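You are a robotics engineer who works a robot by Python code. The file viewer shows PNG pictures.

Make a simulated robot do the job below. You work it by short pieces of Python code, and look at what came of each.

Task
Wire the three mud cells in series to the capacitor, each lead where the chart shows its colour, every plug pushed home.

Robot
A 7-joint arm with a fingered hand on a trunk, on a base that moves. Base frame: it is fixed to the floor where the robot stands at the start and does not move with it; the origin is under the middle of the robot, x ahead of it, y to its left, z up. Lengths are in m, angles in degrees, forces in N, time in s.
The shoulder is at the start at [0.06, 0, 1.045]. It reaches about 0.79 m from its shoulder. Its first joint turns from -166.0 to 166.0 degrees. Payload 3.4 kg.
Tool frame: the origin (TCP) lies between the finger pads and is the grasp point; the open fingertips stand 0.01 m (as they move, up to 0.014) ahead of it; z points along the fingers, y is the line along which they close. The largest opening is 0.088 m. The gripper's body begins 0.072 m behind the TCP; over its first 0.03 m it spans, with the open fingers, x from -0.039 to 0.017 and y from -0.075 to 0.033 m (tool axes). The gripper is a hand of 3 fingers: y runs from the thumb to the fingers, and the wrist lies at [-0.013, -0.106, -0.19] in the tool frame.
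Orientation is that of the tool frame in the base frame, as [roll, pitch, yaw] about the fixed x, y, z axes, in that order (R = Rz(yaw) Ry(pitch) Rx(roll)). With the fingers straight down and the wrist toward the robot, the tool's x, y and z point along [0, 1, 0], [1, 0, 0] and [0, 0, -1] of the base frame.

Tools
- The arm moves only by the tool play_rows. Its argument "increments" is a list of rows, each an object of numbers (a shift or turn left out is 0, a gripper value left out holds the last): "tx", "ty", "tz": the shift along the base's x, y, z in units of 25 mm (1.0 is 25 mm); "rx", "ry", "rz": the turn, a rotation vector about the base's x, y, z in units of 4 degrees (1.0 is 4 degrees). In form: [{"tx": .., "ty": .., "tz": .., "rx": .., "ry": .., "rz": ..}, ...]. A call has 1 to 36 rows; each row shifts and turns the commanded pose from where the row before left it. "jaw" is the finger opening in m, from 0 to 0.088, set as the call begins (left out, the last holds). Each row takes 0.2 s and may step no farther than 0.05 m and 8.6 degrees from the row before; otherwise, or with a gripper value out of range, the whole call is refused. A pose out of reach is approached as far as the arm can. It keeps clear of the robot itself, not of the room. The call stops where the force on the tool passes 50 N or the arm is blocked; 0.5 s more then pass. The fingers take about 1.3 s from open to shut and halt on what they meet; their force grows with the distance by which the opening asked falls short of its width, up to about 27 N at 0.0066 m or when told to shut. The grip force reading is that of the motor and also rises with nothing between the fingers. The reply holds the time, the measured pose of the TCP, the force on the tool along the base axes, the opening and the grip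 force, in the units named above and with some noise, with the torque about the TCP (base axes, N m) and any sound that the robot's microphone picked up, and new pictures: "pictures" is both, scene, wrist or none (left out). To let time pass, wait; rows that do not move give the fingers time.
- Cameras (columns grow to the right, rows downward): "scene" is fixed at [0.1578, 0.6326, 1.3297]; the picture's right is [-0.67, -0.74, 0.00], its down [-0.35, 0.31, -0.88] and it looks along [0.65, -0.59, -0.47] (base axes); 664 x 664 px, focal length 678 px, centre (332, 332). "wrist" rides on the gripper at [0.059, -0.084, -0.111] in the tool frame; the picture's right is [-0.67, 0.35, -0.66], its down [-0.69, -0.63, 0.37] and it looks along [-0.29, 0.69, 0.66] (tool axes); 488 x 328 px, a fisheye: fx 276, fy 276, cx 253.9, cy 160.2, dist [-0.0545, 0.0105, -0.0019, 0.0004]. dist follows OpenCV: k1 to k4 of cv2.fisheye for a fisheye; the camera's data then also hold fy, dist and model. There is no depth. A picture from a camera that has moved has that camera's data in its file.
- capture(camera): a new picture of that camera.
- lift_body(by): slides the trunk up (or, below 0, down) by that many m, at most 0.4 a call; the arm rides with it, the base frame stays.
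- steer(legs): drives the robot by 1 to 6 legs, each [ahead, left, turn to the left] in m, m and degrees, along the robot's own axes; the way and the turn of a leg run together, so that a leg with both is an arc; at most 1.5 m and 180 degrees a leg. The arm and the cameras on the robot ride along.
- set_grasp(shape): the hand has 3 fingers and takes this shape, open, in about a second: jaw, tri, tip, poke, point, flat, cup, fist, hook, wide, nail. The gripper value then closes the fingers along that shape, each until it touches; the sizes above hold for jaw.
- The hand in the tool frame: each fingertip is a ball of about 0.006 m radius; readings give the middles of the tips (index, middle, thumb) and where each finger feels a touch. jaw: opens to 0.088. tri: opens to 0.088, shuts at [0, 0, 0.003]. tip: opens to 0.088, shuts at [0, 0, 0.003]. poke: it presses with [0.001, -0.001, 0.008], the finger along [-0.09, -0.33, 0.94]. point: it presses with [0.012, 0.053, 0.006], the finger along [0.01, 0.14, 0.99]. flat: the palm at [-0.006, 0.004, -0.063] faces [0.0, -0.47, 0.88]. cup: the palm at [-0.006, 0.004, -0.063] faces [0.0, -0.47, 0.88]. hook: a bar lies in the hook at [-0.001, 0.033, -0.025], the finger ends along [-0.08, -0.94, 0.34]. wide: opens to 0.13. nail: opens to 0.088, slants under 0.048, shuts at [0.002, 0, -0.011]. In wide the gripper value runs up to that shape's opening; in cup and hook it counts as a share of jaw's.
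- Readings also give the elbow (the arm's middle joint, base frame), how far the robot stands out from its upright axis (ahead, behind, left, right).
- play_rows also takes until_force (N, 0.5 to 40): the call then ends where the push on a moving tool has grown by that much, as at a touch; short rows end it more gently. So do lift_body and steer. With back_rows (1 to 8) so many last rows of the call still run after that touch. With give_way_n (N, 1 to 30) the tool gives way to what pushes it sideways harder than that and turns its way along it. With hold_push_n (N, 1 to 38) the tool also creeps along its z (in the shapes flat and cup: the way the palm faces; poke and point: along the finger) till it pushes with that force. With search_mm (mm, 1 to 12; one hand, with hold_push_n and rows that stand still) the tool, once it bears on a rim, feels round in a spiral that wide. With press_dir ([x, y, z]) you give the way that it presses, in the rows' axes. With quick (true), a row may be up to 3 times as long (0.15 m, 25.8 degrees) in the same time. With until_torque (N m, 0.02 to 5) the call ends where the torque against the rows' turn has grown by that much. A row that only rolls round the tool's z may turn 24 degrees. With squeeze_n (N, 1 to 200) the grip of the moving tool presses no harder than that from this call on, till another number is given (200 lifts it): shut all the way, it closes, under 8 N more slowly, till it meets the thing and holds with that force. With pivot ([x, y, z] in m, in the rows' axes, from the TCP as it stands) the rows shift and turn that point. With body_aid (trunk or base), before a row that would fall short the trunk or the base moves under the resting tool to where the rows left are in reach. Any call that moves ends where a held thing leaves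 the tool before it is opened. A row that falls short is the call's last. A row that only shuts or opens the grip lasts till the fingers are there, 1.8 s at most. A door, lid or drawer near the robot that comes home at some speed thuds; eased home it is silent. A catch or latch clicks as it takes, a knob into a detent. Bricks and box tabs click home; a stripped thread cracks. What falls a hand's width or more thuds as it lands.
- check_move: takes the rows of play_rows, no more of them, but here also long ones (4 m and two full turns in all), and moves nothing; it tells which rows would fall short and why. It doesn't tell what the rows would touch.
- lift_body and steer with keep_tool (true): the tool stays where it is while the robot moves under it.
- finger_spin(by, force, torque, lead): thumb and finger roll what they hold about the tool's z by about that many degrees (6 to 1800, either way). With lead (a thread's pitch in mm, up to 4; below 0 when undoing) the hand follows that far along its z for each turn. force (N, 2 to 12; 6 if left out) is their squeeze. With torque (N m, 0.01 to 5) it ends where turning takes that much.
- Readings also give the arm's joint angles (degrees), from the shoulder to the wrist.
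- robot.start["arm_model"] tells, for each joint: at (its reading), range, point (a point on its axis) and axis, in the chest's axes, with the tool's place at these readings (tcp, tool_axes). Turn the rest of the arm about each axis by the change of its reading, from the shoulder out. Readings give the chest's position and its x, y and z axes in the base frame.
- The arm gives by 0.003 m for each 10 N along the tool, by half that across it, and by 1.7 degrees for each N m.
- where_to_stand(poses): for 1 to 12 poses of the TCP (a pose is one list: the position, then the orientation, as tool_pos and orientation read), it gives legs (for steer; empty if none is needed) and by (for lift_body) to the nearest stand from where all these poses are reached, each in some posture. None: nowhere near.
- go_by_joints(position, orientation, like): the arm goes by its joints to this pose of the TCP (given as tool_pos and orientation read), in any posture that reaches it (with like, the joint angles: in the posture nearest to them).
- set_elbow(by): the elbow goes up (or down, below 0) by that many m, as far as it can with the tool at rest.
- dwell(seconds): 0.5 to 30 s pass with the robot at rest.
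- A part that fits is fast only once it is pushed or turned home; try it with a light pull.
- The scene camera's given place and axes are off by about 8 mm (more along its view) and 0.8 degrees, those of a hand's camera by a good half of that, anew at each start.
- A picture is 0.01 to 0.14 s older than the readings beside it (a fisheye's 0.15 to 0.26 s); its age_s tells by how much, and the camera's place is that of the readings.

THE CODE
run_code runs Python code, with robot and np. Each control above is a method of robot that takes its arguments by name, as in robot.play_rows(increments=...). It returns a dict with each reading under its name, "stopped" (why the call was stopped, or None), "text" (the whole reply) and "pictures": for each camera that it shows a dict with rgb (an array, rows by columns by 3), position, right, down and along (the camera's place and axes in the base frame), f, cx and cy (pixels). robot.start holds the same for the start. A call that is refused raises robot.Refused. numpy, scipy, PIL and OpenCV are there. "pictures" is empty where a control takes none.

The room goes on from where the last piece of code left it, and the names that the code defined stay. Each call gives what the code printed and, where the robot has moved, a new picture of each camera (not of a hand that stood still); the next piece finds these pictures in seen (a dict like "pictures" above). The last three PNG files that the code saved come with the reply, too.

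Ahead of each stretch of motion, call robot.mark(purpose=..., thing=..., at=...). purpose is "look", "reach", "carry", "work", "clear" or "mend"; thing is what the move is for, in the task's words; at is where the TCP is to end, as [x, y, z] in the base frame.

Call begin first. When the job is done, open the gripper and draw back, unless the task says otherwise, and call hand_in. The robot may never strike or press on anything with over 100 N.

Request:
begin()

```text
The code runs in /workdir/runs/start0.
t: 0.0
tool_pos: [0.3723, -0.3238, 0.9739]
orientation: [-180.0, 0.0, 90.0]
wrist_force: [-0.3, 0.4, 0.4]
ft_torque: [0.0, -0.01, -0.02]
width: 0.0876
grip_force: 0.1
shape: jaw
fingertips: [[0.0044, 0.0486, 0.0024], [-0.0085, 0.0505, 0.0034], [0.0001, -0.05, 0.0011]]
joint angles: [56.4, 16.3, -2.1, 102.7, 43.8, 48.6, -84.5]
elbow: [0.1185, -0.0892, 1.2845]
trunk travel left (down, up): [-0.518, 0.072]
robot x, y, heading: [-0.0023, 0.0024, 0.1]
stands out: [0.437, 0.245, 0.237, 0.379]
chest position: [-0.0001, 0.0004, 1.0444]
chest axes: [[1.0, 0.0, 0.0005], [0.0, 1.0, 0.0], [-0.0005, 0.0, 1.0]]
at 0 s; pictures: scene, wrist
```

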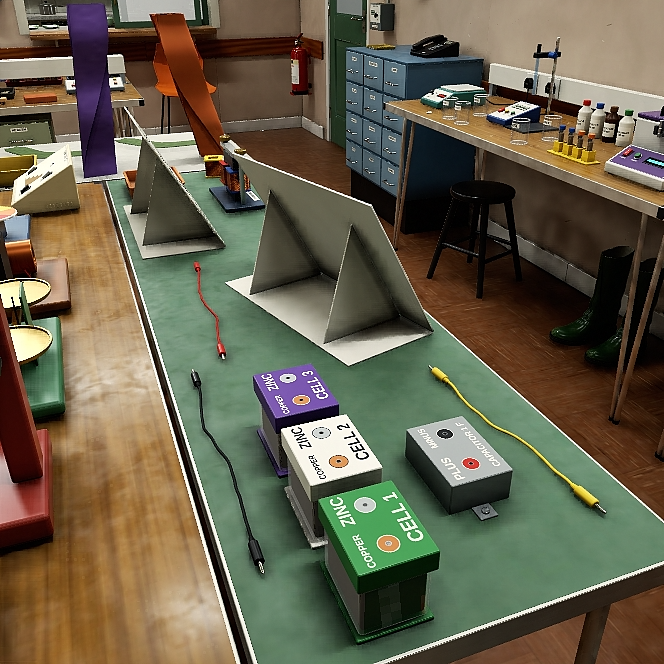

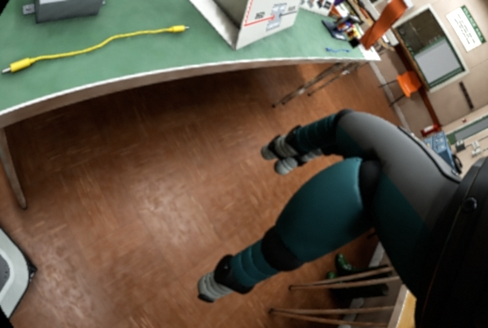

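```python
import numpy as np, cv2, os
from PIL import Image
print(robot.start.keys())
for k,v in robot.start.items():
    if k not in ('pictures','text'): print(k, v)
P=robot.start['pictures']
for c in P:
    print(c,{k:v for k,v in P[c].items() if k!='rgb'})
def save(img,name,crop=None,s=3):
    im=Image.fromarray(img)
    if crop: im=im.crop(crop)
    im=im.resize((int(im.width*s),int(im.height*s)),Image.LANCZOS)
    im.save(name)
save(P['scene']['rgb'],'a.png',(150,230,640,664),2.6)
save(P['wrist']['rgb'],'b.png',None,3)
print(os.getcwd())
```

```text
dict_keys(['stopped', 'text', 't', 'tool_pos', 'orientation', 'wrist_force', 'ft_torque', 'width', 'grip_force', 'shape', 'fingertips', 'joint angles', 'elbow', 'trunk travel left (down, up)', 'robot x, y, heading', 'stands out', 'chest position', 'chest axes', 'pictures', 'arm_model'])
stopped None
t 0.0
tool_pos [0.3723, -0.3238, 0.9739]
orientation [-180.0, 0.0, 90.0]
wrist_force [-0.3, 0.4, 0.4]
ft_torque [0.0, -0.01, -0.02]
width 0.0876
grip_force 0.1
shape jaw
fingertips [[0.0044, 0.0486, 0.0024], [-0.0085, 0.0505, 0.0034], [0.0001, -0.05, 0.0011]]
joint angles [56.4, 16.3, -2.1, 102.7, 43.8, 48.6, -84.5]
elbow [0.1185, -0.0892, 1.2845]
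trunk travel left (down, up) [-0.518, 0.072]
robot x, y, heading [-0.0023, 0.0024, 0.1]
stands out [0.437, 0.245, 0.237, 0.379]
chest position [-0.0001, 0.0004, 1.0444]
chest axes [[1.0, 0.0, 0.0005], [0.0, 1.0, 0.0], [-0.0005, 0.0, 1.0]]
arm_model {'at': [56.41, 16.35, -2.09, 102.68, 43.83, 48.63, -84.55], 'range': [[-164.0, 164.0], [-84.0, 118.0], [-147.0, 147.0], [2.0, 147.0], [-164.0, 164.0], [-115.0, 115.0], [-172.0, 172.0]], 'point': [[0.0605, 0.0, -0.1532], [0.0605, 0.0, 0.0003], [0.0727, -0.0183, 0.0753], [0.1183, -0.0891, 0.2405], [0.1724, -0.1774, 0.2222], [0.2682, -0.3353, 0.1197], [0.3102, -0.3354, 0.0638]], 'axis': [[-0.0005, 0.0, -1.0], [0.8331, 0.5532, -0.0004], [0.1562, -0.2344, 0.9595], [0.8519, 0.5237, -0.0107], [0.4535, -0.7476, -0.4853], [0.796, 0.0948, 0.5978], [0.6006, -0.0009, -0.7996]], 'slides': [False, False, False, False, False, False, False], 'tcp': [0.3738, -0.3228, -0.0702], 'tool_axes': [[0.0007, 1.0, -0.0006], [1.0, -0.0007, -0.0016], [-0.0016, -0.0006, -1.0]]}
scene {'position': array([0.1578, 0.6326, 1.3297]), 'right': array([-0.6725, -0.7401,  0.    ]), 'down': array([-0.3451,  0.3136, -0.8846]), 'along': array([ 0.6547, -0.5949, -0.4663]), 'f': 677.7, 'cx': 332.0, 'cy': 332.0, 'age_s': 0.09}
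wrist {'position': array([ 0.2898, -0.2637,  1.0857]), 'right': array([ 0.3488, -0.6706,  0.6547]), 'down': array([-0.6296, -0.6851, -0.3663]), 'along': array([ 0.6942, -0.2845, -0.6612]), 'f': 276.0, 'cx': 253.9, 'cy': 160.2, 'fy': 276.0, 'dist': array([-0.0545,  0.0105, -0.0019,  0.0004]), 'model': 'fisheye', 'age_s': 0.185}
/workdir/runs/start0
at 0 s; pictures: a.png, b.png
```

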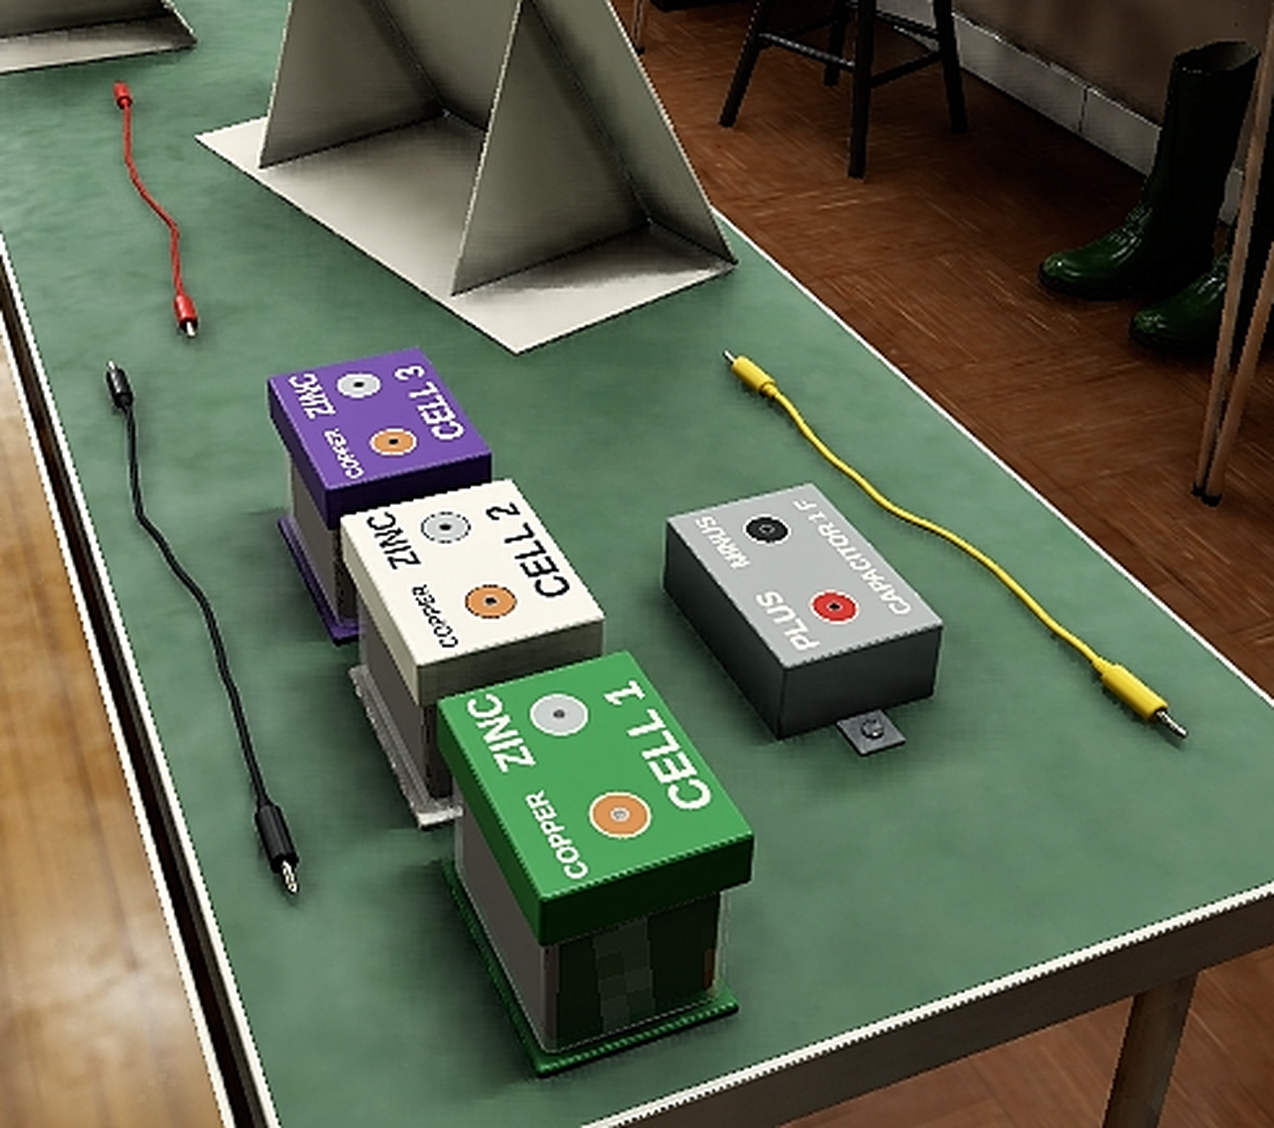

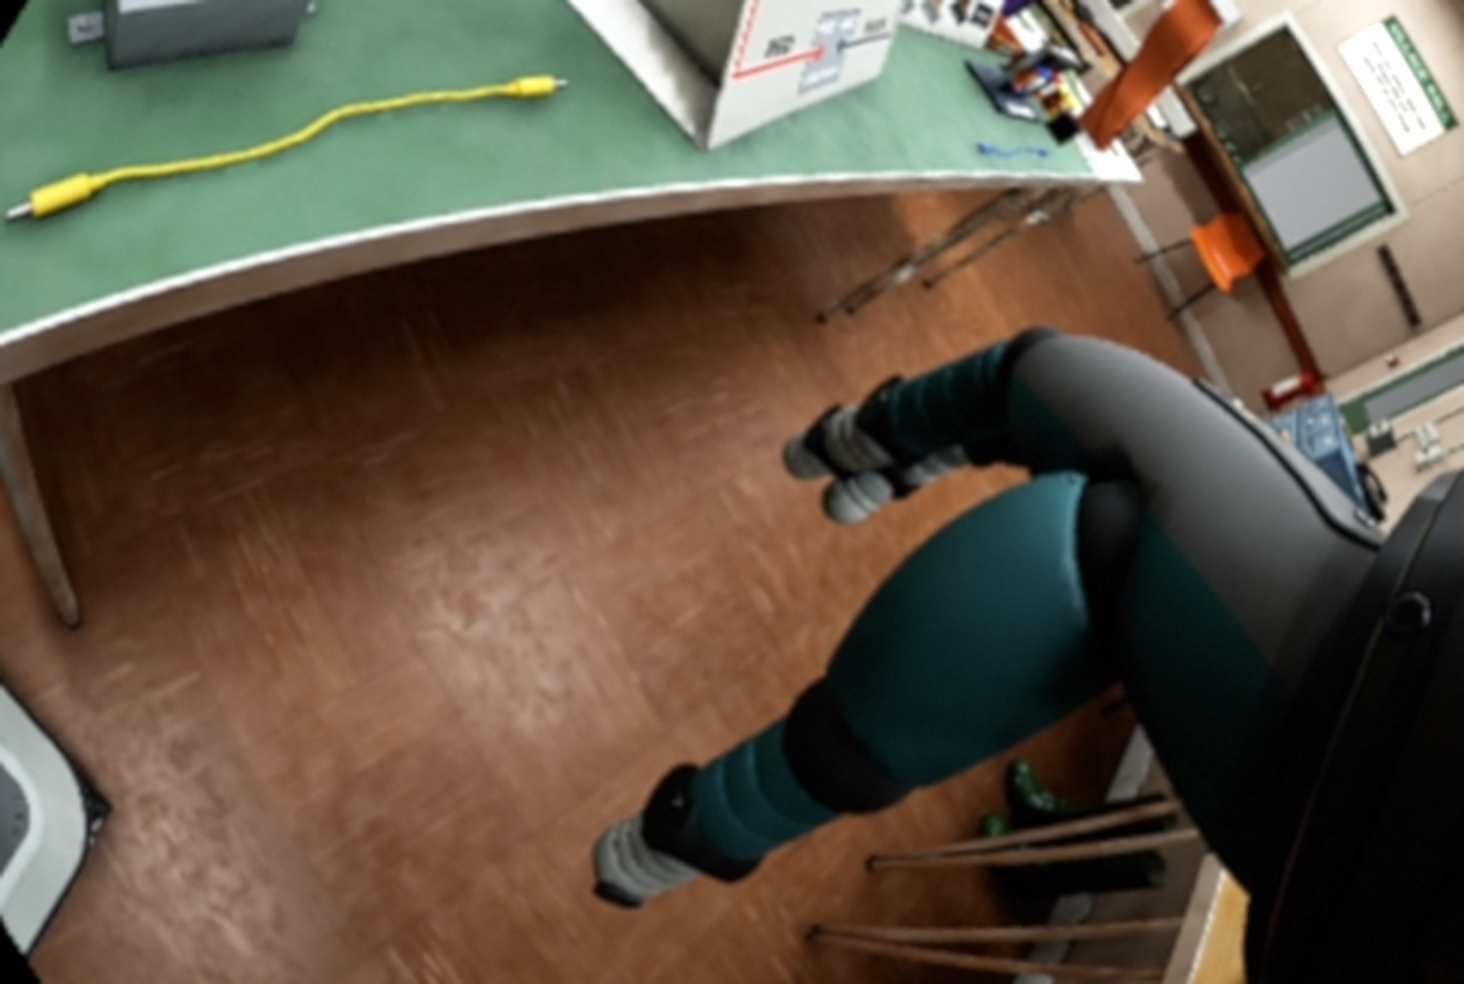

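```python
from scipy.spatial.transform import Rotation as Rot
def ray(c,u,v):
    if c.get('model')=='fisheye':
        K=np.array([[c['f'],0,c['cx']],[0,c['fy'],c['cy']],[0,0,1.]])
        xd=(u-c['cx'])/c['f']; yd=(v-c['cy'])/c['fy']
        td=np.hypot(xd,yd); t=td; k=c['dist']
        for i in range(20):
            f=t*(1+k[0]*t**2+k[1]*t**4+k[2]*t**6+k[3]*t**8)-td
            df=1+3*k[0]*t**2+5*k[1]*t**4+7*k[2]*t**6+9*k[3]*t**8
            t-=f/df
        s=np.sin(t)/max(td,1e-9)
        d=np.array(c['right'])*xd*s+np.array(c['down'])*yd*s+np.array(c['along'])*np.cos(t)
    else:
        d=np.array(c['right'])*(u-c['cx'])/c['f']+np.array(c['down'])*(v-c['cy'])/c['f']+np.array(c['along'])
    return np.array(c['position'],float),d/np.linalg.norm(d)
def proj(c,p):
    q=np.array(p,float)-np.array(c['position'])
    x,y,z=q@np.array(c['right']),q@np.array(c['down']),q@np.array(c['along'])
    if c.get('model')=='fisheye':
        r=np.hypot(x,y); t=np.arctan2(r,z); k=c['dist']
        td=t*(1+k[0]*t**2+k[1]*t**4+k[2]*t**6+k[3]*t**8)
        return np.array([c['cx']+c['f']*td*x/max(r,1e-12),c['cy']+c['fy']*td*y/max(r,1e-12)])
    return np.array([c['cx']+c['f']*x/z,c['cy']+c['f']*y/z])
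def onz(c,u,v,z):
    o,d=ray(c,u,v); return o+d*(z-o[2])/d[2]
def tri(rs):
    A=np.zeros((3,3));b=np.zeros(3)
    for o,d in rs:
        M=np.eye(3)-np.outer(d,d);A+=M;b+=M@o
    p=np.linalg.solve(A,b)
    return p,[np.linalg.norm(np.cross(p-o,d)) for o,d in rs]
np.set_printoptions(precision=4,suppress=True,linewidth=160)
S0=P['scene'];W0=P['wrist']
def sc(x,y): return (150+x/2.6-0.5,230+y/2.6-0.5)
def wr(x,y): return (x/3-0.5,y/3-0.5)
for n,a,b in [('ytip1',(1185,737),(8,214)),('ytip2',(725,352),(567,83)),('ybody1',(1133,693),(62,195)),('ybody2',(752,373),(533,86)),('chart corner',(737,263),(708,146)),('screw',(872,728),(88,27))]:
    print(n,tri([ray(S0,*sc(*a)),ray(W0,*wr(*b))]))
save(W0['rgb'],'b.png',(170,0,400,80),6)
save(S0['rgb'],'a.png',(80,80,340,300),5)
```

```text
ytip1 (array([ 0.3969, -0.0213,  0.7636]), [np.float64(0.004011936997300917), np.float64(0.004011936997300993)])
ytip2 (array([ 0.7618, -0.129 ,  0.765 ]), [np.float64(0.0017722259623882762), np.float64(0.001772225962388363)])
ybody1 (array([ 0.4269, -0.0305,  0.7636]), [np.float64(0.002745071092547262), np.float64(0.002745071092547249)])
ybody2 (array([ 0.7318, -0.1198,  0.7657]), [np.float64(0.0008131124343296425), np.float64(0.0008131124343295151)])
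chart corner (array([ 0.8355, -0.2277,  0.7656]), [np.float64(0.00230924915253867), np.float64(0.0023092491525387887)])
screw (array([0.4979, 0.0764, 0.7603]), [np.float64(0.0030503477134943223), np.float64(0.0030503477134941953)])
at 0 s; pictures: b.png, a.png
```

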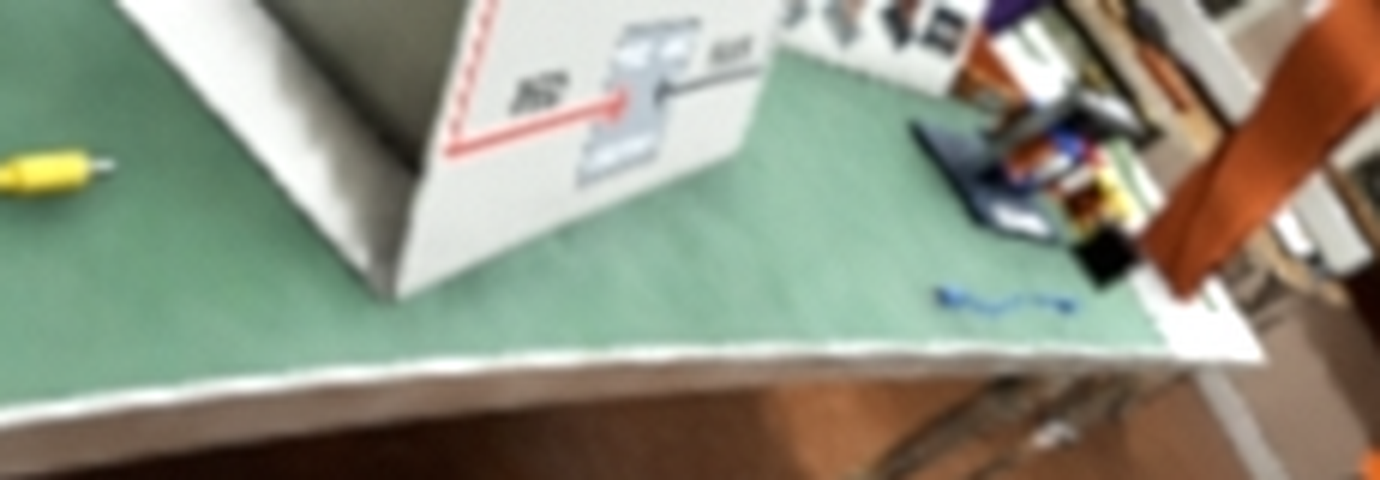

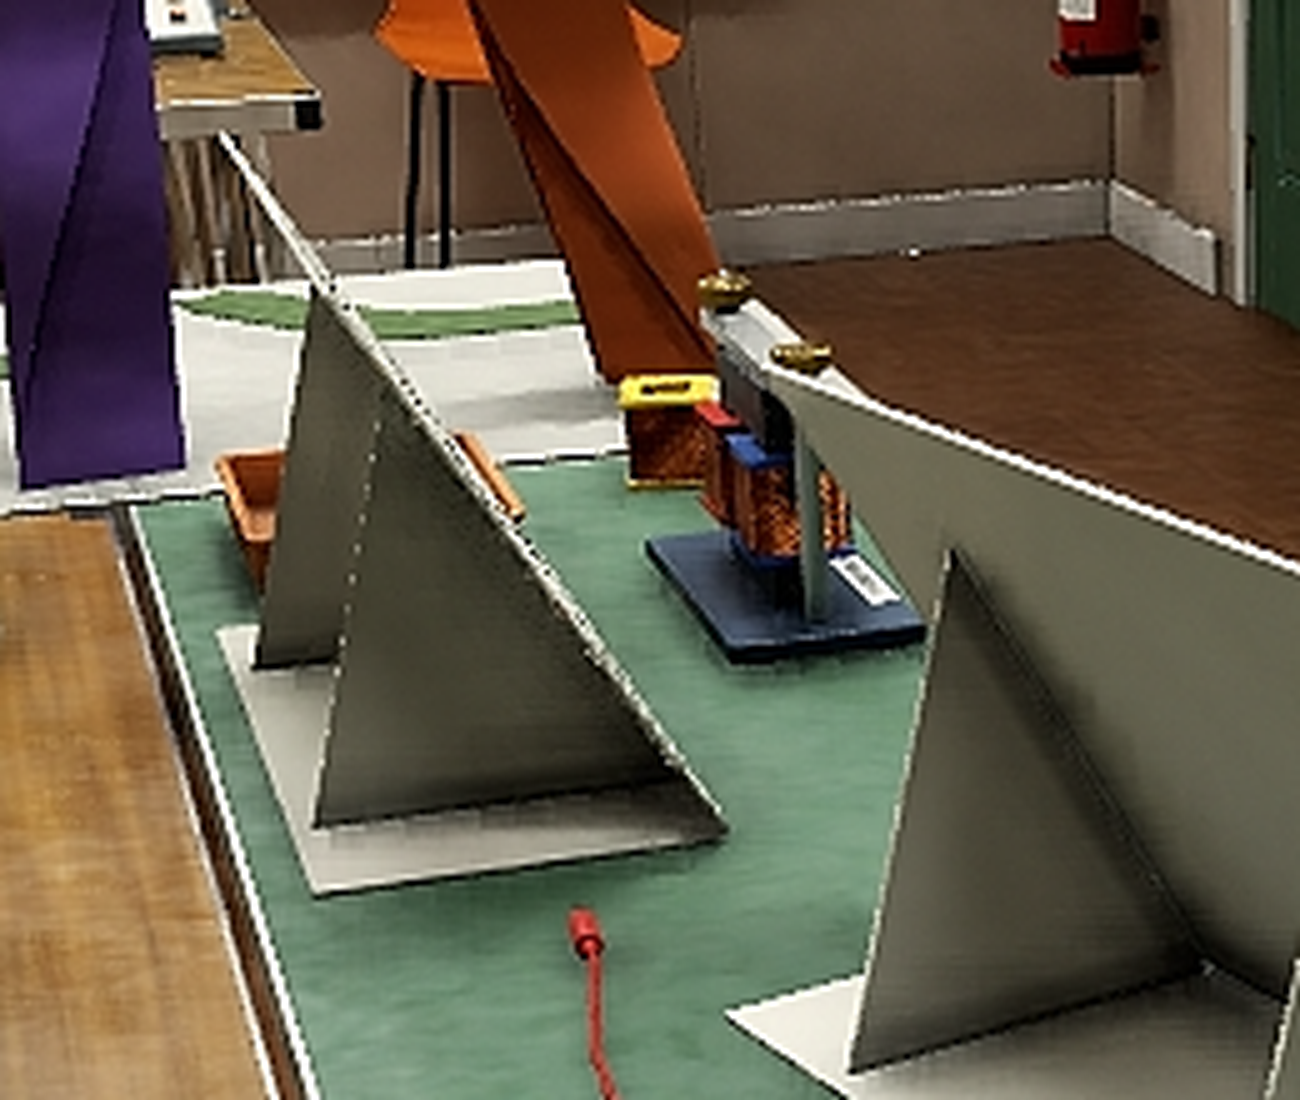

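```python
def projN(c,Pts):
    q=Pts-np.array(c['position'])
    x,y,z=q@np.array(c['right']),q@np.array(c['down']),q@np.array(c['along'])
    if c.get('model')=='fisheye':
        r=np.hypot(x,y); t=np.arctan2(r,z); k=c['dist']
        td=t*(1+k[0]*t**2+k[1]*t**4+k[2]*t**6+k[3]*t**8)
        u=c['cx']+c['f']*td*x/np.maximum(r,1e-12); v=c['cy']+c['fy']*td*y/np.maximum(r,1e-12)
        u=np.where(t>1.5,-100,u)
        return u,v
    z=np.where(z<=1e-3,1e-3,z)
    return c['cx']+c['f']*x/z,c['cy']+c['f']*y/z
def topmap(c,x0,x1,y0,y1,z,res=0.002,grid=0.1):
    xs=np.arange(x0,x1,res); ys=np.arange(y1,y0,-res)
    X,Y=np.meshgrid(xs,ys)
    u,v=projN(c,np.stack([X,Y,np.full_like(X,z)],-1))
    im=cv2.remap(c['rgb'],u.astype(np.float32),v.astype(np.float32),cv2.INTER_CUBIC).copy()
    if grid:
        for gx in np.arange(np.ceil(x0/grid)*grid,x1,grid):
            i=int(round((gx-x0)/res)); cv2.line(im,(i,0),(i,8),(255,255,0),1); cv2.putText(im,'%.2f'%gx,(i-14,20),0,0.35,(255,255,0),1)
            for gy in np.arange(np.ceil(y0/grid)*grid,y1,grid):
                j=int(round((y1-gy)/res)); cv2.circle(im,(i,j),1,(255,255,0),-1)
        for gy in np.arange(np.ceil(y0/grid)*grid,y1,grid):
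            j=int(round((y1-gy)/res)); cv2.putText(im,'%.2f'%gy,(2,j+4),0,0.35,(255,255,0),1)
    return im
Image.fromarray(topmap(S0,-0.1,2.6,-1.2,0.6,0.757)).save('a.png')
Image.fromarray(topmap(W0,-0.1,2.6,-1.2,0.6,0.757)).save('b.png')
Image.fromarray(topmap(S0,-0.5,4,-3,1,0.0,0.004,0.25)).save('c.png')
```

```text
at 0 s; pictures: a.png, b.png, c.png
```

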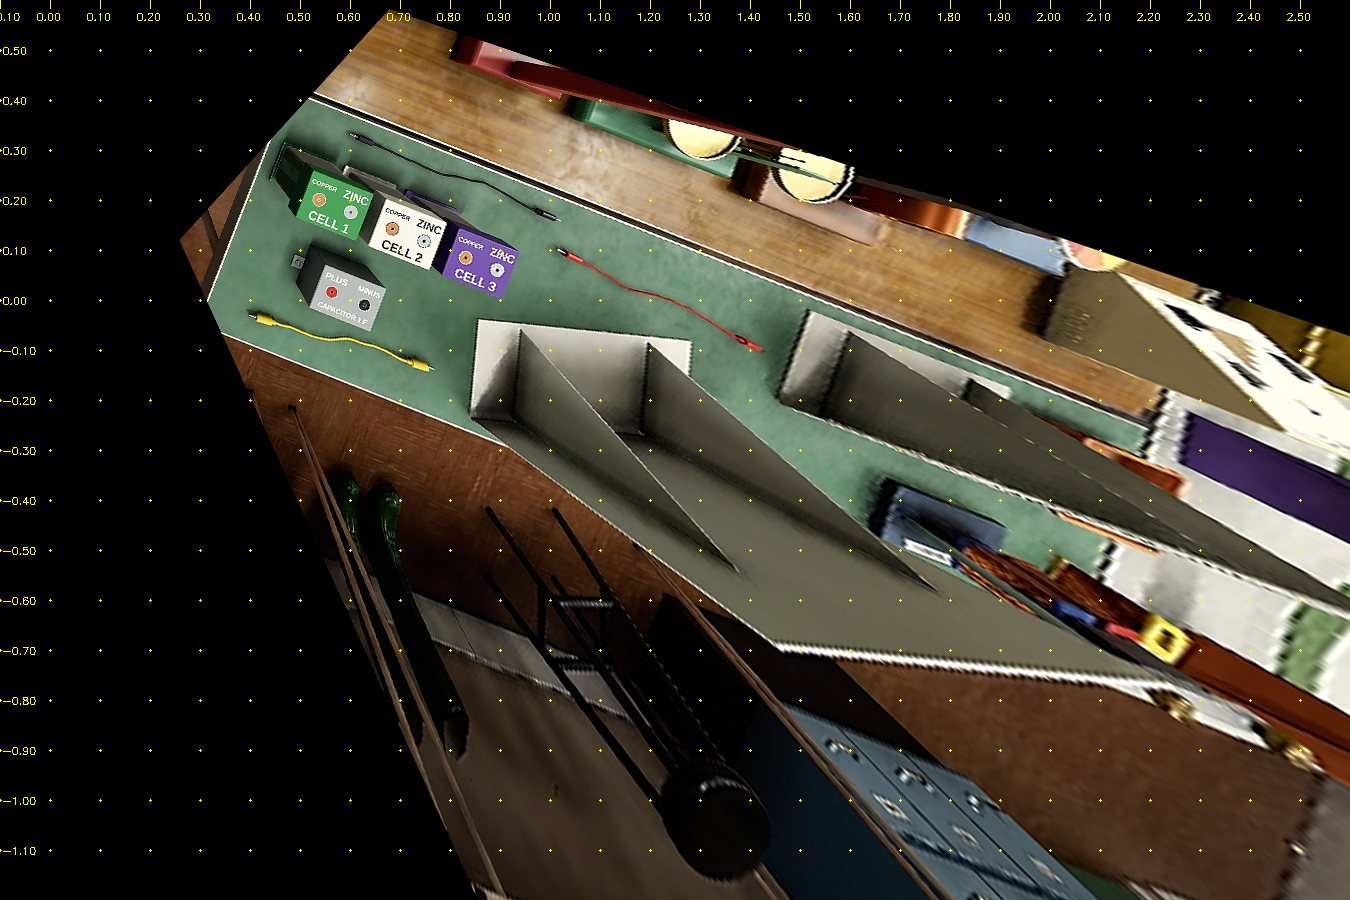

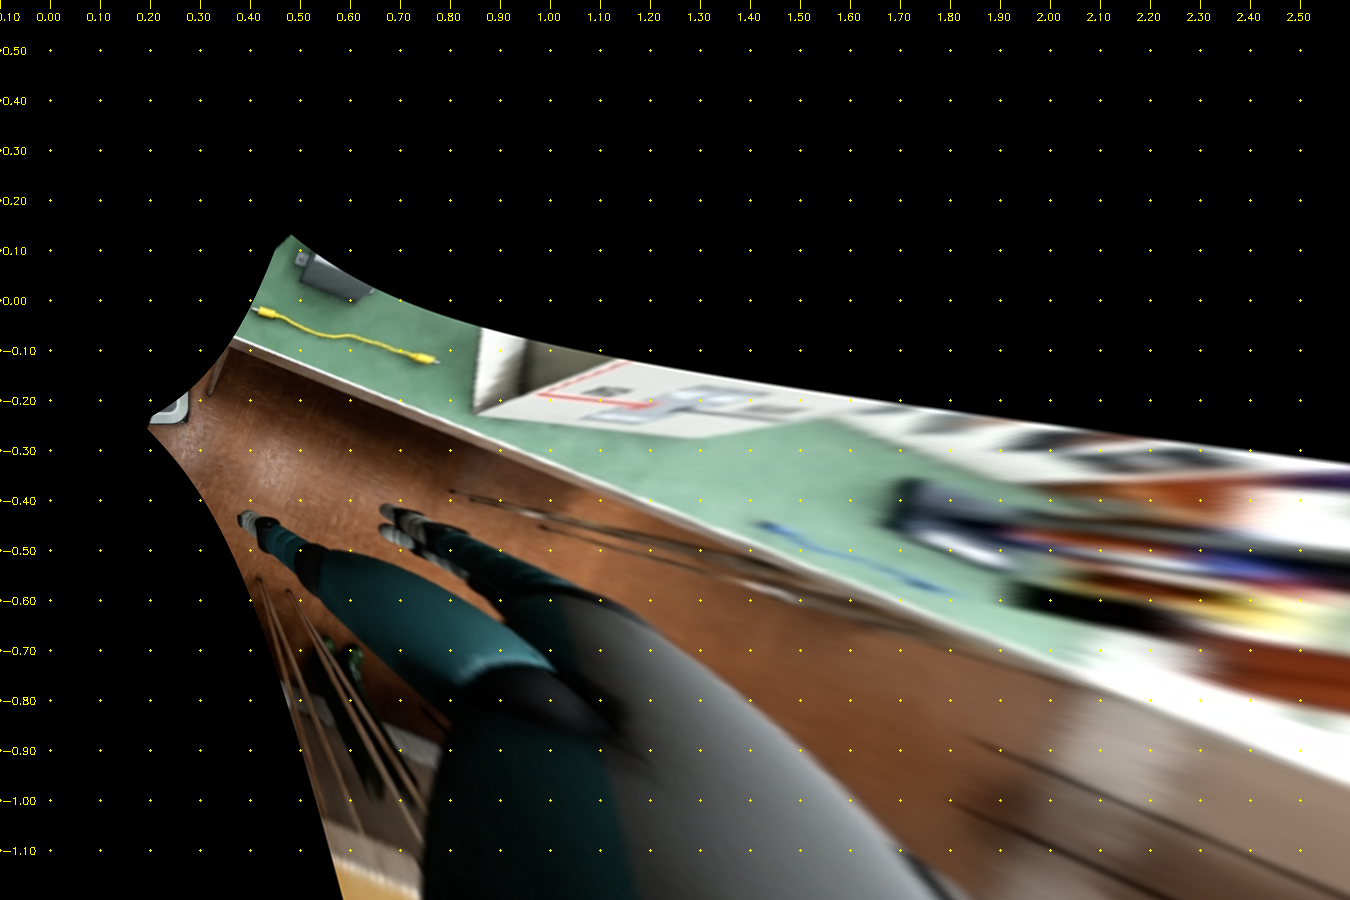

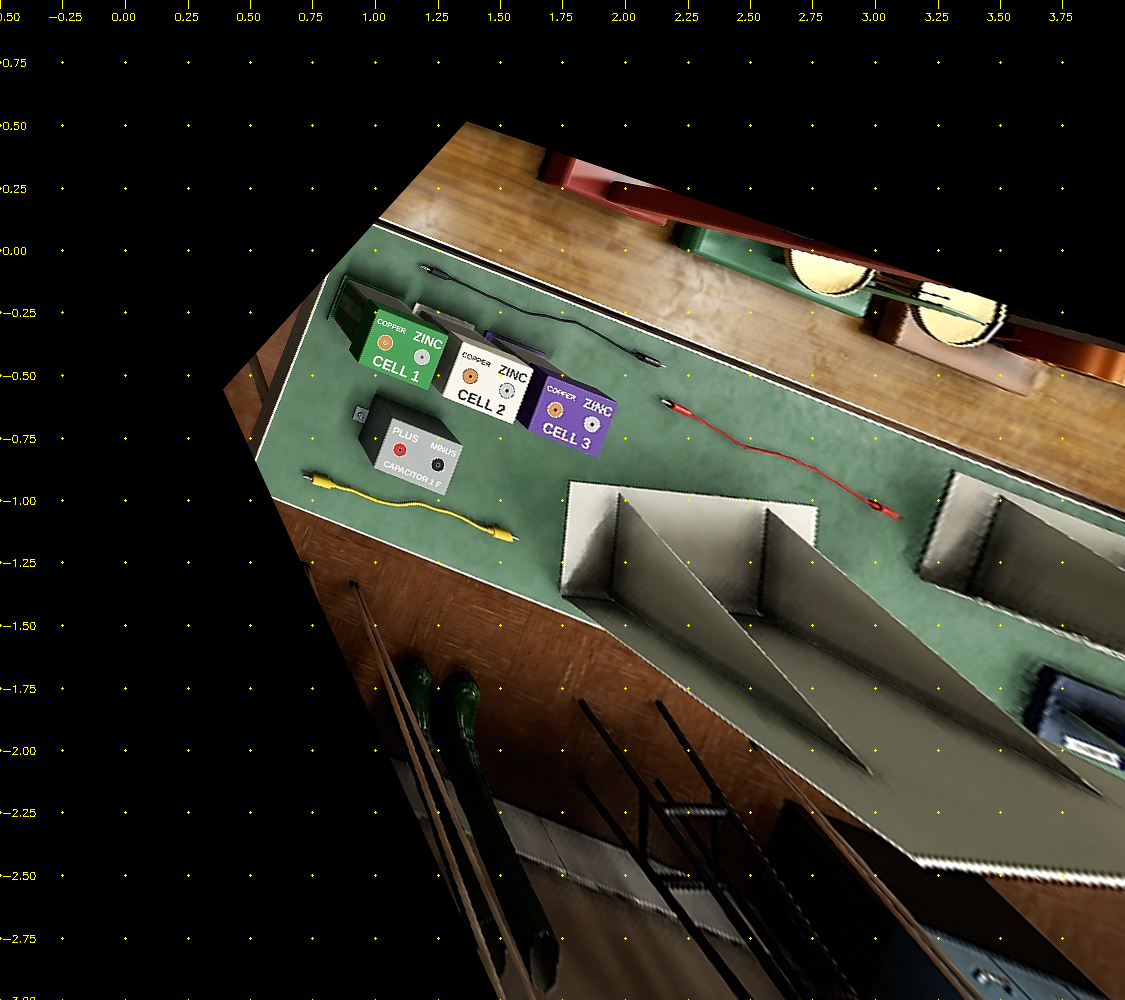

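```python
def zoom(img,name,x0,y0,x1,y1,s,step=10,marks=None):
    im=Image.fromarray(img).crop((x0,y0,x1,y1)).resize((int((x1-x0)*s),int((y1-y0)*s)),Image.BICUBIC)
    a=np.array(im).copy()
    for x in range(int(np.ceil(x0/step))*step,x1,step):
        i=int((x-x0+0.5)*s); cv2.line(a,(i,0),(i,8),(255,255,0),1); cv2.putText(a,str(x),(i-12,20),0,0.38,(255,255,0),1)
    for y in range(int(np.ceil(y0/step))*step,y1,step):
        j=int((y-y0+0.5)*s); cv2.line(a,(0,j),(8,j),(255,255,0),1); cv2.putText(a,str(y),(10,j+4),0,0.38,(255,255,0),1)
    if marks is not None:
        for m in marks:
            i,j=int((m[0]-x0+0.5)*s),int((m[1]-y0+0.5)*s)
            cv2.drawMarker(a,(i,j),(255,0,255),cv2.MARKER_CROSS,9,1)
    if name: Image.fromarray(a).save(name)
    return a
# average a few scene frames to lower the grain
fr=[robot.capture(camera='scene')['pictures']['scene']['rgb'].astype(float) for i in range(6)]
S0a=dict(S0); S0a['rgb']=np.mean(fr,0).astype(np.uint8)
zoom(S0a['rgb'],'a.png',240,350,540,650,4,20)
zoom(S0a['rgb'],'b.png',180,130,460,390,4,20)
```

```text
at 0 s; pictures: a.png, b.png
```

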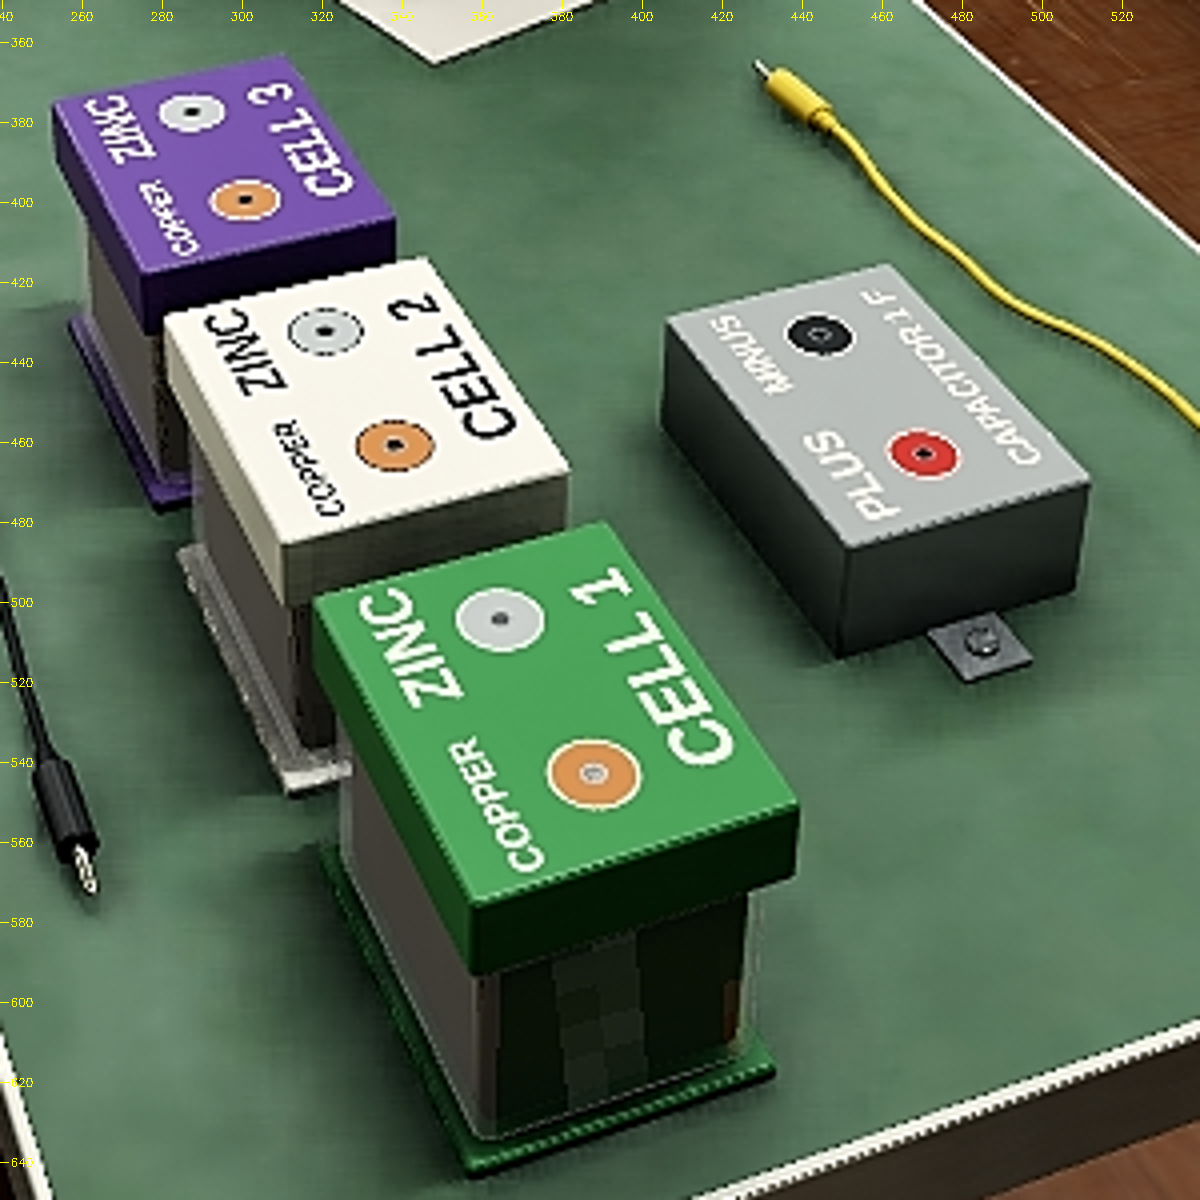

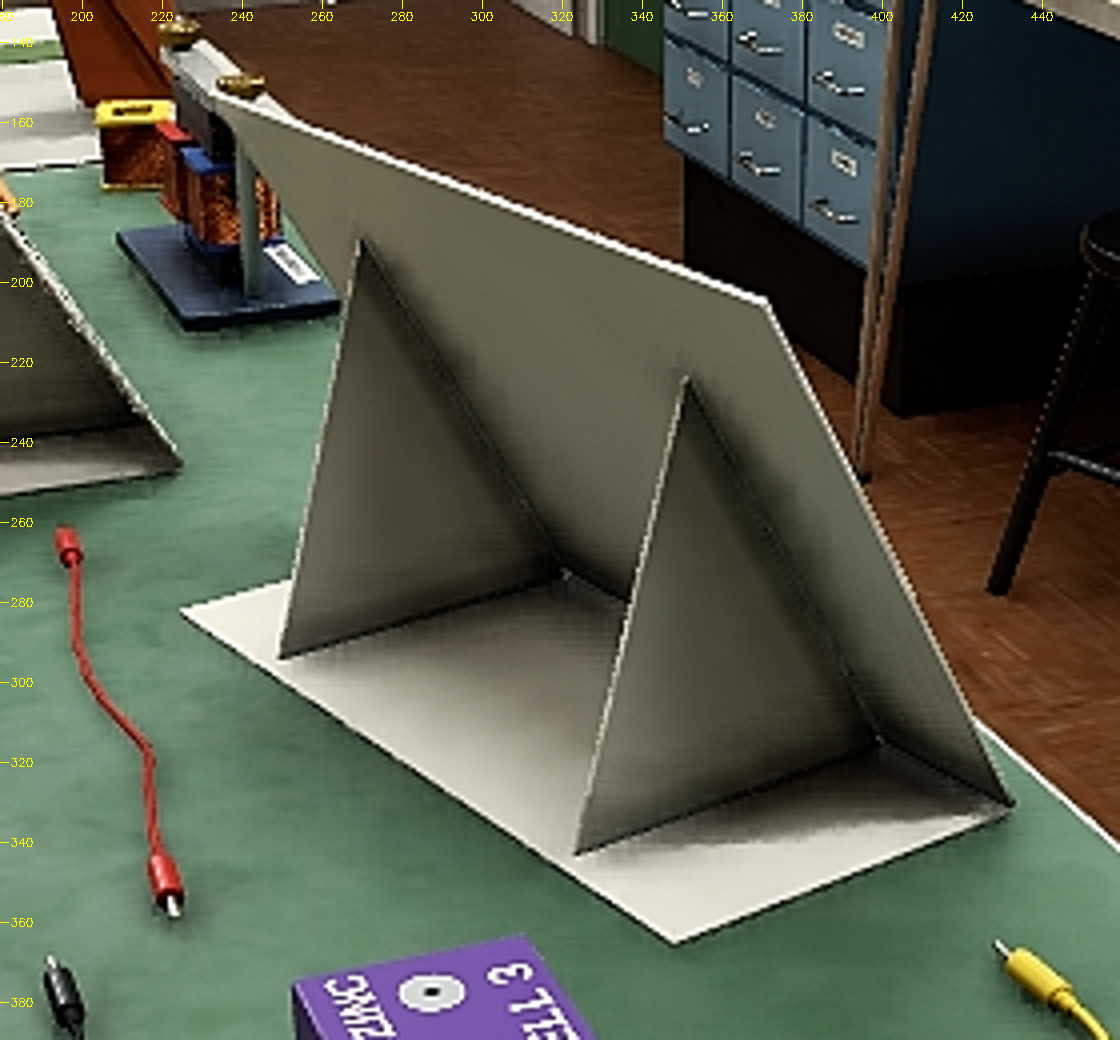

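```python
ZT=0.757
za=lambda x,y:(240+x/4-0.5,350+y/4-0.5)
zb=lambda x,y:(180+x/4-0.5,130+y/4-0.5)
def above(c,uv,xy):
    o,d=ray(c,*uv); k=((np.array(xy[:2])-o[:2])@d[:2])/(d[:2]@d[:2]); return o+k*d
b=onz(S0,*za(841,657),ZT); print('cap',b,above(S0,za(847,547),b))
b=onz(S0,*za(1074,589),ZT); print('cap',b,above(S0,za(1090,483),b))
b=onz(S0,*za(470,1176),ZT); print('c1',b,above(S0,za(472,908),b))
b=onz(S0,*za(775,1077),ZT); print('c1',b,above(S0,za(799,806),b))
b=onz(S0,*za(288,797),ZT); print('c2',b,above(S0,za(283,544),b))
b=onz(S0,*za(160,513),ZT); print('c3',b,above(S0,za(143,273),b))
# table frame
e1=onz(S0,*sc(1270,706),ZT); e2=onz(S0,*sc(722,214),ZT); e3=onz(S0,*sc(1270,886),ZT); e4=onz(S0,*sc(615,1124),ZT)
print(e1,e2,e3,e4)
U=(e2-e1)/np.linalg.norm(e2-e1); N=np.array([-U[1],U[0],0]); print(U,np.degrees(np.arctan2(U[1],U[0])))
O=e1+U*((e3-e1)@U); O[2]=0; print(O)
Z=np.array([0,0,1.])
RT=np.stack([U,N,Z],1)
def T(p): return RT.T@(np.array(p)-O)
def B(q): return O+RT@np.array(q)
print('robot',T([0,0,0]),'e4',T(e4))
for n,uv,z in [('c1cu',za(593,773),0.857),('c1zn',za(500,619),0.857),('c2cu',za(395,445),0.857),('c2zn',za(325,331),0.857),('c3cu',za(245,200),0.857),('c3zn',za(192,112),0.857),('plus',za(924,454),0.797),('minus',za(820,334),0.797)]:
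    print(n,T(onz(S0,*uv,z)))
for n,uv in [('chLF',zb(1014,803)),('chLB',zb(676,942)),('chRB',zb(181,609)),('strutL',zb(576,853)),('strutR',zb(279,657)),('redtip',zb(175,916)),('redback',zb(160,855)),('red2',zb(68,540)),('blk2',zb(64,995)),('blk1',za(66,805)),('ch2LF',zb(182,465))]:
    print(n,T(onz(S0,*uv,ZT)))
LF=onz(S0,*zb(1014,803),ZT);LB=onz(S0,*zb(676,942),ZT);RB=onz(S0,*zb(181,609),ZT)
cu=(RB-LB)/np.linalg.norm(RB-LB)
o,d=ray(S0,*zb(767,300)); TL=o+d*((LF-o)@cu)/(d@cu); print('TL',TL,T(TL))
o,d=ray(S0,*zb(214,93)); TR=o+d*((RB-o)@cu)/(d@cu); print('TR',TR,T(TR))
print('blue',T(onz(W0,170+945/6-.5,297/6-.5,ZT+.007)),T(onz(W0,170+1068/6-.5,305/6-.5,ZT+.007)))
for z in (0.1,0.2,0.3): print('base corner',onz(W0,*wr(100,810),z))
for uv in [(392,249),(612,420),(428,279),(480,298),(553,335)]: print('floor',T(onz(S0,*uv,0)))
print('leg',T(onz(W0,*wr(70,625),0)),T(onz(W0,*wr(822,318),0)),T(onz(W0,*wr(872,862),0)),T(onz(W0,*wr(812,932),0)))
```

```text
cap [0.5203 0.1121 0.757 ] [0.5216 0.1131 0.7991]
cap [0.4908 0.0351 0.757 ] [0.4909 0.0352 0.7986]
c1 [0.467 0.319 0.757] [0.4678 0.3197 0.8475]
c1 [0.4359 0.2424 0.757 ] [0.4366 0.2428 0.8496]
c2 [0.5894 0.2716 0.757 ] [0.5895 0.2717 0.8486]
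c3 [0.7096 0.2225 0.757 ] [0.7107 0.224  0.8507]
[ 0.3787 -0.0767  0.757 ] [ 0.9005 -0.2893  0.757 ] [0.3271 0.0294 0.757 ] [0.4344 0.3125 0.757 ]
[ 0.9261 -0.3773  0.    ] -22.169189195495818
[ 0.2974 -0.0436  0.    ]
robot [-0.2918 -0.0719  0.    ] e4 [-0.0074  0.3814  0.757 ]
c1cu [0.0405 0.3623 0.857 ]
c1zn [0.0964 0.3627 0.857 ]
c2cu [0.1703 0.3633 0.857 ]
c2zn [0.2265 0.3641 0.857 ]
c3cu [0.3003 0.3649 0.857 ]
c3zn [0.3565 0.3654 0.857 ]
plus [0.1806 0.185  0.797 ]
minus [0.2466 0.1853 0.797 ]
chLF [0.5792 0.0252 0.757 ]
chLB [0.5163 0.2149 0.757 ]
chRB [0.9271 0.3346 0.757 ]
strutL [0.603  0.2283 0.757 ]
strutR [0.85   0.3008 0.757 ]
redtip [0.6089 0.4055 0.757 ]
redback [0.664  0.4005 0.757 ]
red2 [1.0437 0.3735 0.757 ]
blk2 [0.5617 0.4607 0.757 ]
blk1 [0.1701 0.4617 0.757 ]
ch2LF [1.1388 0.2886 0.757 ]
TL [ 0.8592 -0.0853  1.0207] [0.536  0.1733 1.0207]
TR [ 1.278  -0.1234  1.0214] [0.9383 0.2961 1.0214]
blue [1.187  0.0471 0.764 ] [1.5191 0.0545 0.764 ]
base corner [ 0.2301 -0.1956  0.1   ]
base corner [ 0.2361 -0.2025  0.2   ]
base corner [ 0.2422 -0.2094  0.3   ]
floor [ 2.7879 -0.937   0.    ]
floor [ 1.0616 -0.9619  0.    ]
floor [ 2.3491 -0.9314  0.    ]
floor [ 2.0667 -1.0559  0.    ]
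floor [ 1.6427 -1.1499  0.    ]
leg [0.0593 0.055  0.    ] [1.7997 0.0727 0.    ] [ 1.0438 -0.9465  0.    ] [ 0.8338 -0.9433  0.    ]
at 0 s; pictures: none, as the robot has not moved
```

```python
LOG=[]   # all wrist pictures with readings
last=robot.start
def base_T(r=None):
    r=r or last
    x,y,h=r['robot x, y, heading']; q=T([x,y,0]); return q[0],q[1],h+22.169
def leg_to(s,t,hd,frm=None):
    s0,t0,h0=frm or base_T()
    d=np.array([s-s0,t-t0]); D=np.radians(hd-h0); a=-np.radians(h0)-D/2
    k=1 if abs(D)<1e-4 else (D/2)/np.sin(D/2)
    v=k*np.array([[np.cos(a),-np.sin(a)],[np.sin(a),np.cos(a)]])@d
    return [float(v[0]),float(v[1]),float(hd-h0)]
def show(r):
    global last
    last=r
    print('t',r['t'],'stopped',r['stopped'],'| TCP(table)',T(r['tool_pos']),'ori',r['orientation'],'F',RT.T@np.array(r['wrist_force']),'w',r['width'],'grip',r['grip_force'])
    print('   q',r['joint angles'],'base',np.round(base_T(r),3),'chest z',r['chest position'][2])
def cap(c,n=1):
    rs=[robot.capture(camera=c) for i in range(n)]
    p=dict(rs[-1]['pictures'][c]); 
    p['rgb']=np.mean([r['pictures'][c]['rgb'].astype(float) for r in rs],0).round().astype(np.uint8)
    for k in ('position','right','down','along'): p[k]=np.mean([r['pictures'][c][k] for r in rs],0)
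    return p
L=leg_to(0.22,-0.43,90); print(L)
robot.mark(purpose='reach',thing='blue lead',at=[float(x) for x in B([0.54,-0.06,0.974])])
r=robot.steer(legs=[L]); show(r); print(r['text'])
W1=cap('wrist',4); S1=cap('scene',2)
save(W1['rgb'],'a.png',None,3)
```

```text
[-0.012299847082475586, -0.6659345233778028, 67.731]
t 3.8 stopped None | TCP(table) [ 0.551  -0.0567  0.9737] ori [180.0, 0.0, 158.2] F [ 0.0446 -1.1696  0.4   ] w 0.0877 grip 0.0
   q [56.4, 16.4, -2.1, 102.6, 43.9, 48.6, -84.5] base [ 0.232 -0.433 90.469] chest z 1.0453
t: 3.8
tool_pos: [0.7862, -0.304, 0.9737]
orientation: [180.0, 0.0, 158.2]
wrist_force: [-0.4, -1.1, 0.4]
ft_torque: [0.01, 0.0, 0.03]
width: 0.0877
grip_force: 0.0
shape: jaw
fingertips: [[0.0044, 0.0486, 0.0024], [-0.0085, 0.0505, 0.0034], [0.0001, -0.05, 0.0011]]
joint angles: [56.4, 16.4, -2.1, 102.6, 43.9, 48.6, -84.5]
elbow: [0.4735, -0.456, 1.2855]
trunk travel left (down, up): [-0.518, 0.072]
robot x, y, heading: [0.3491, -0.5317, 68.3]
stands out: [0.437, 0.267, 0.28, 0.379]
chest position: [0.3468, -0.5324, 1.0453]
chest axes: [[0.3707, 0.9287, 0.0005], [-0.9287, 0.3707, -0.0003], [-0.0005, -0.0004, 1.0]]
cut short: leg 1
at 4 s; pictures: scene, wrist, a.png
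```

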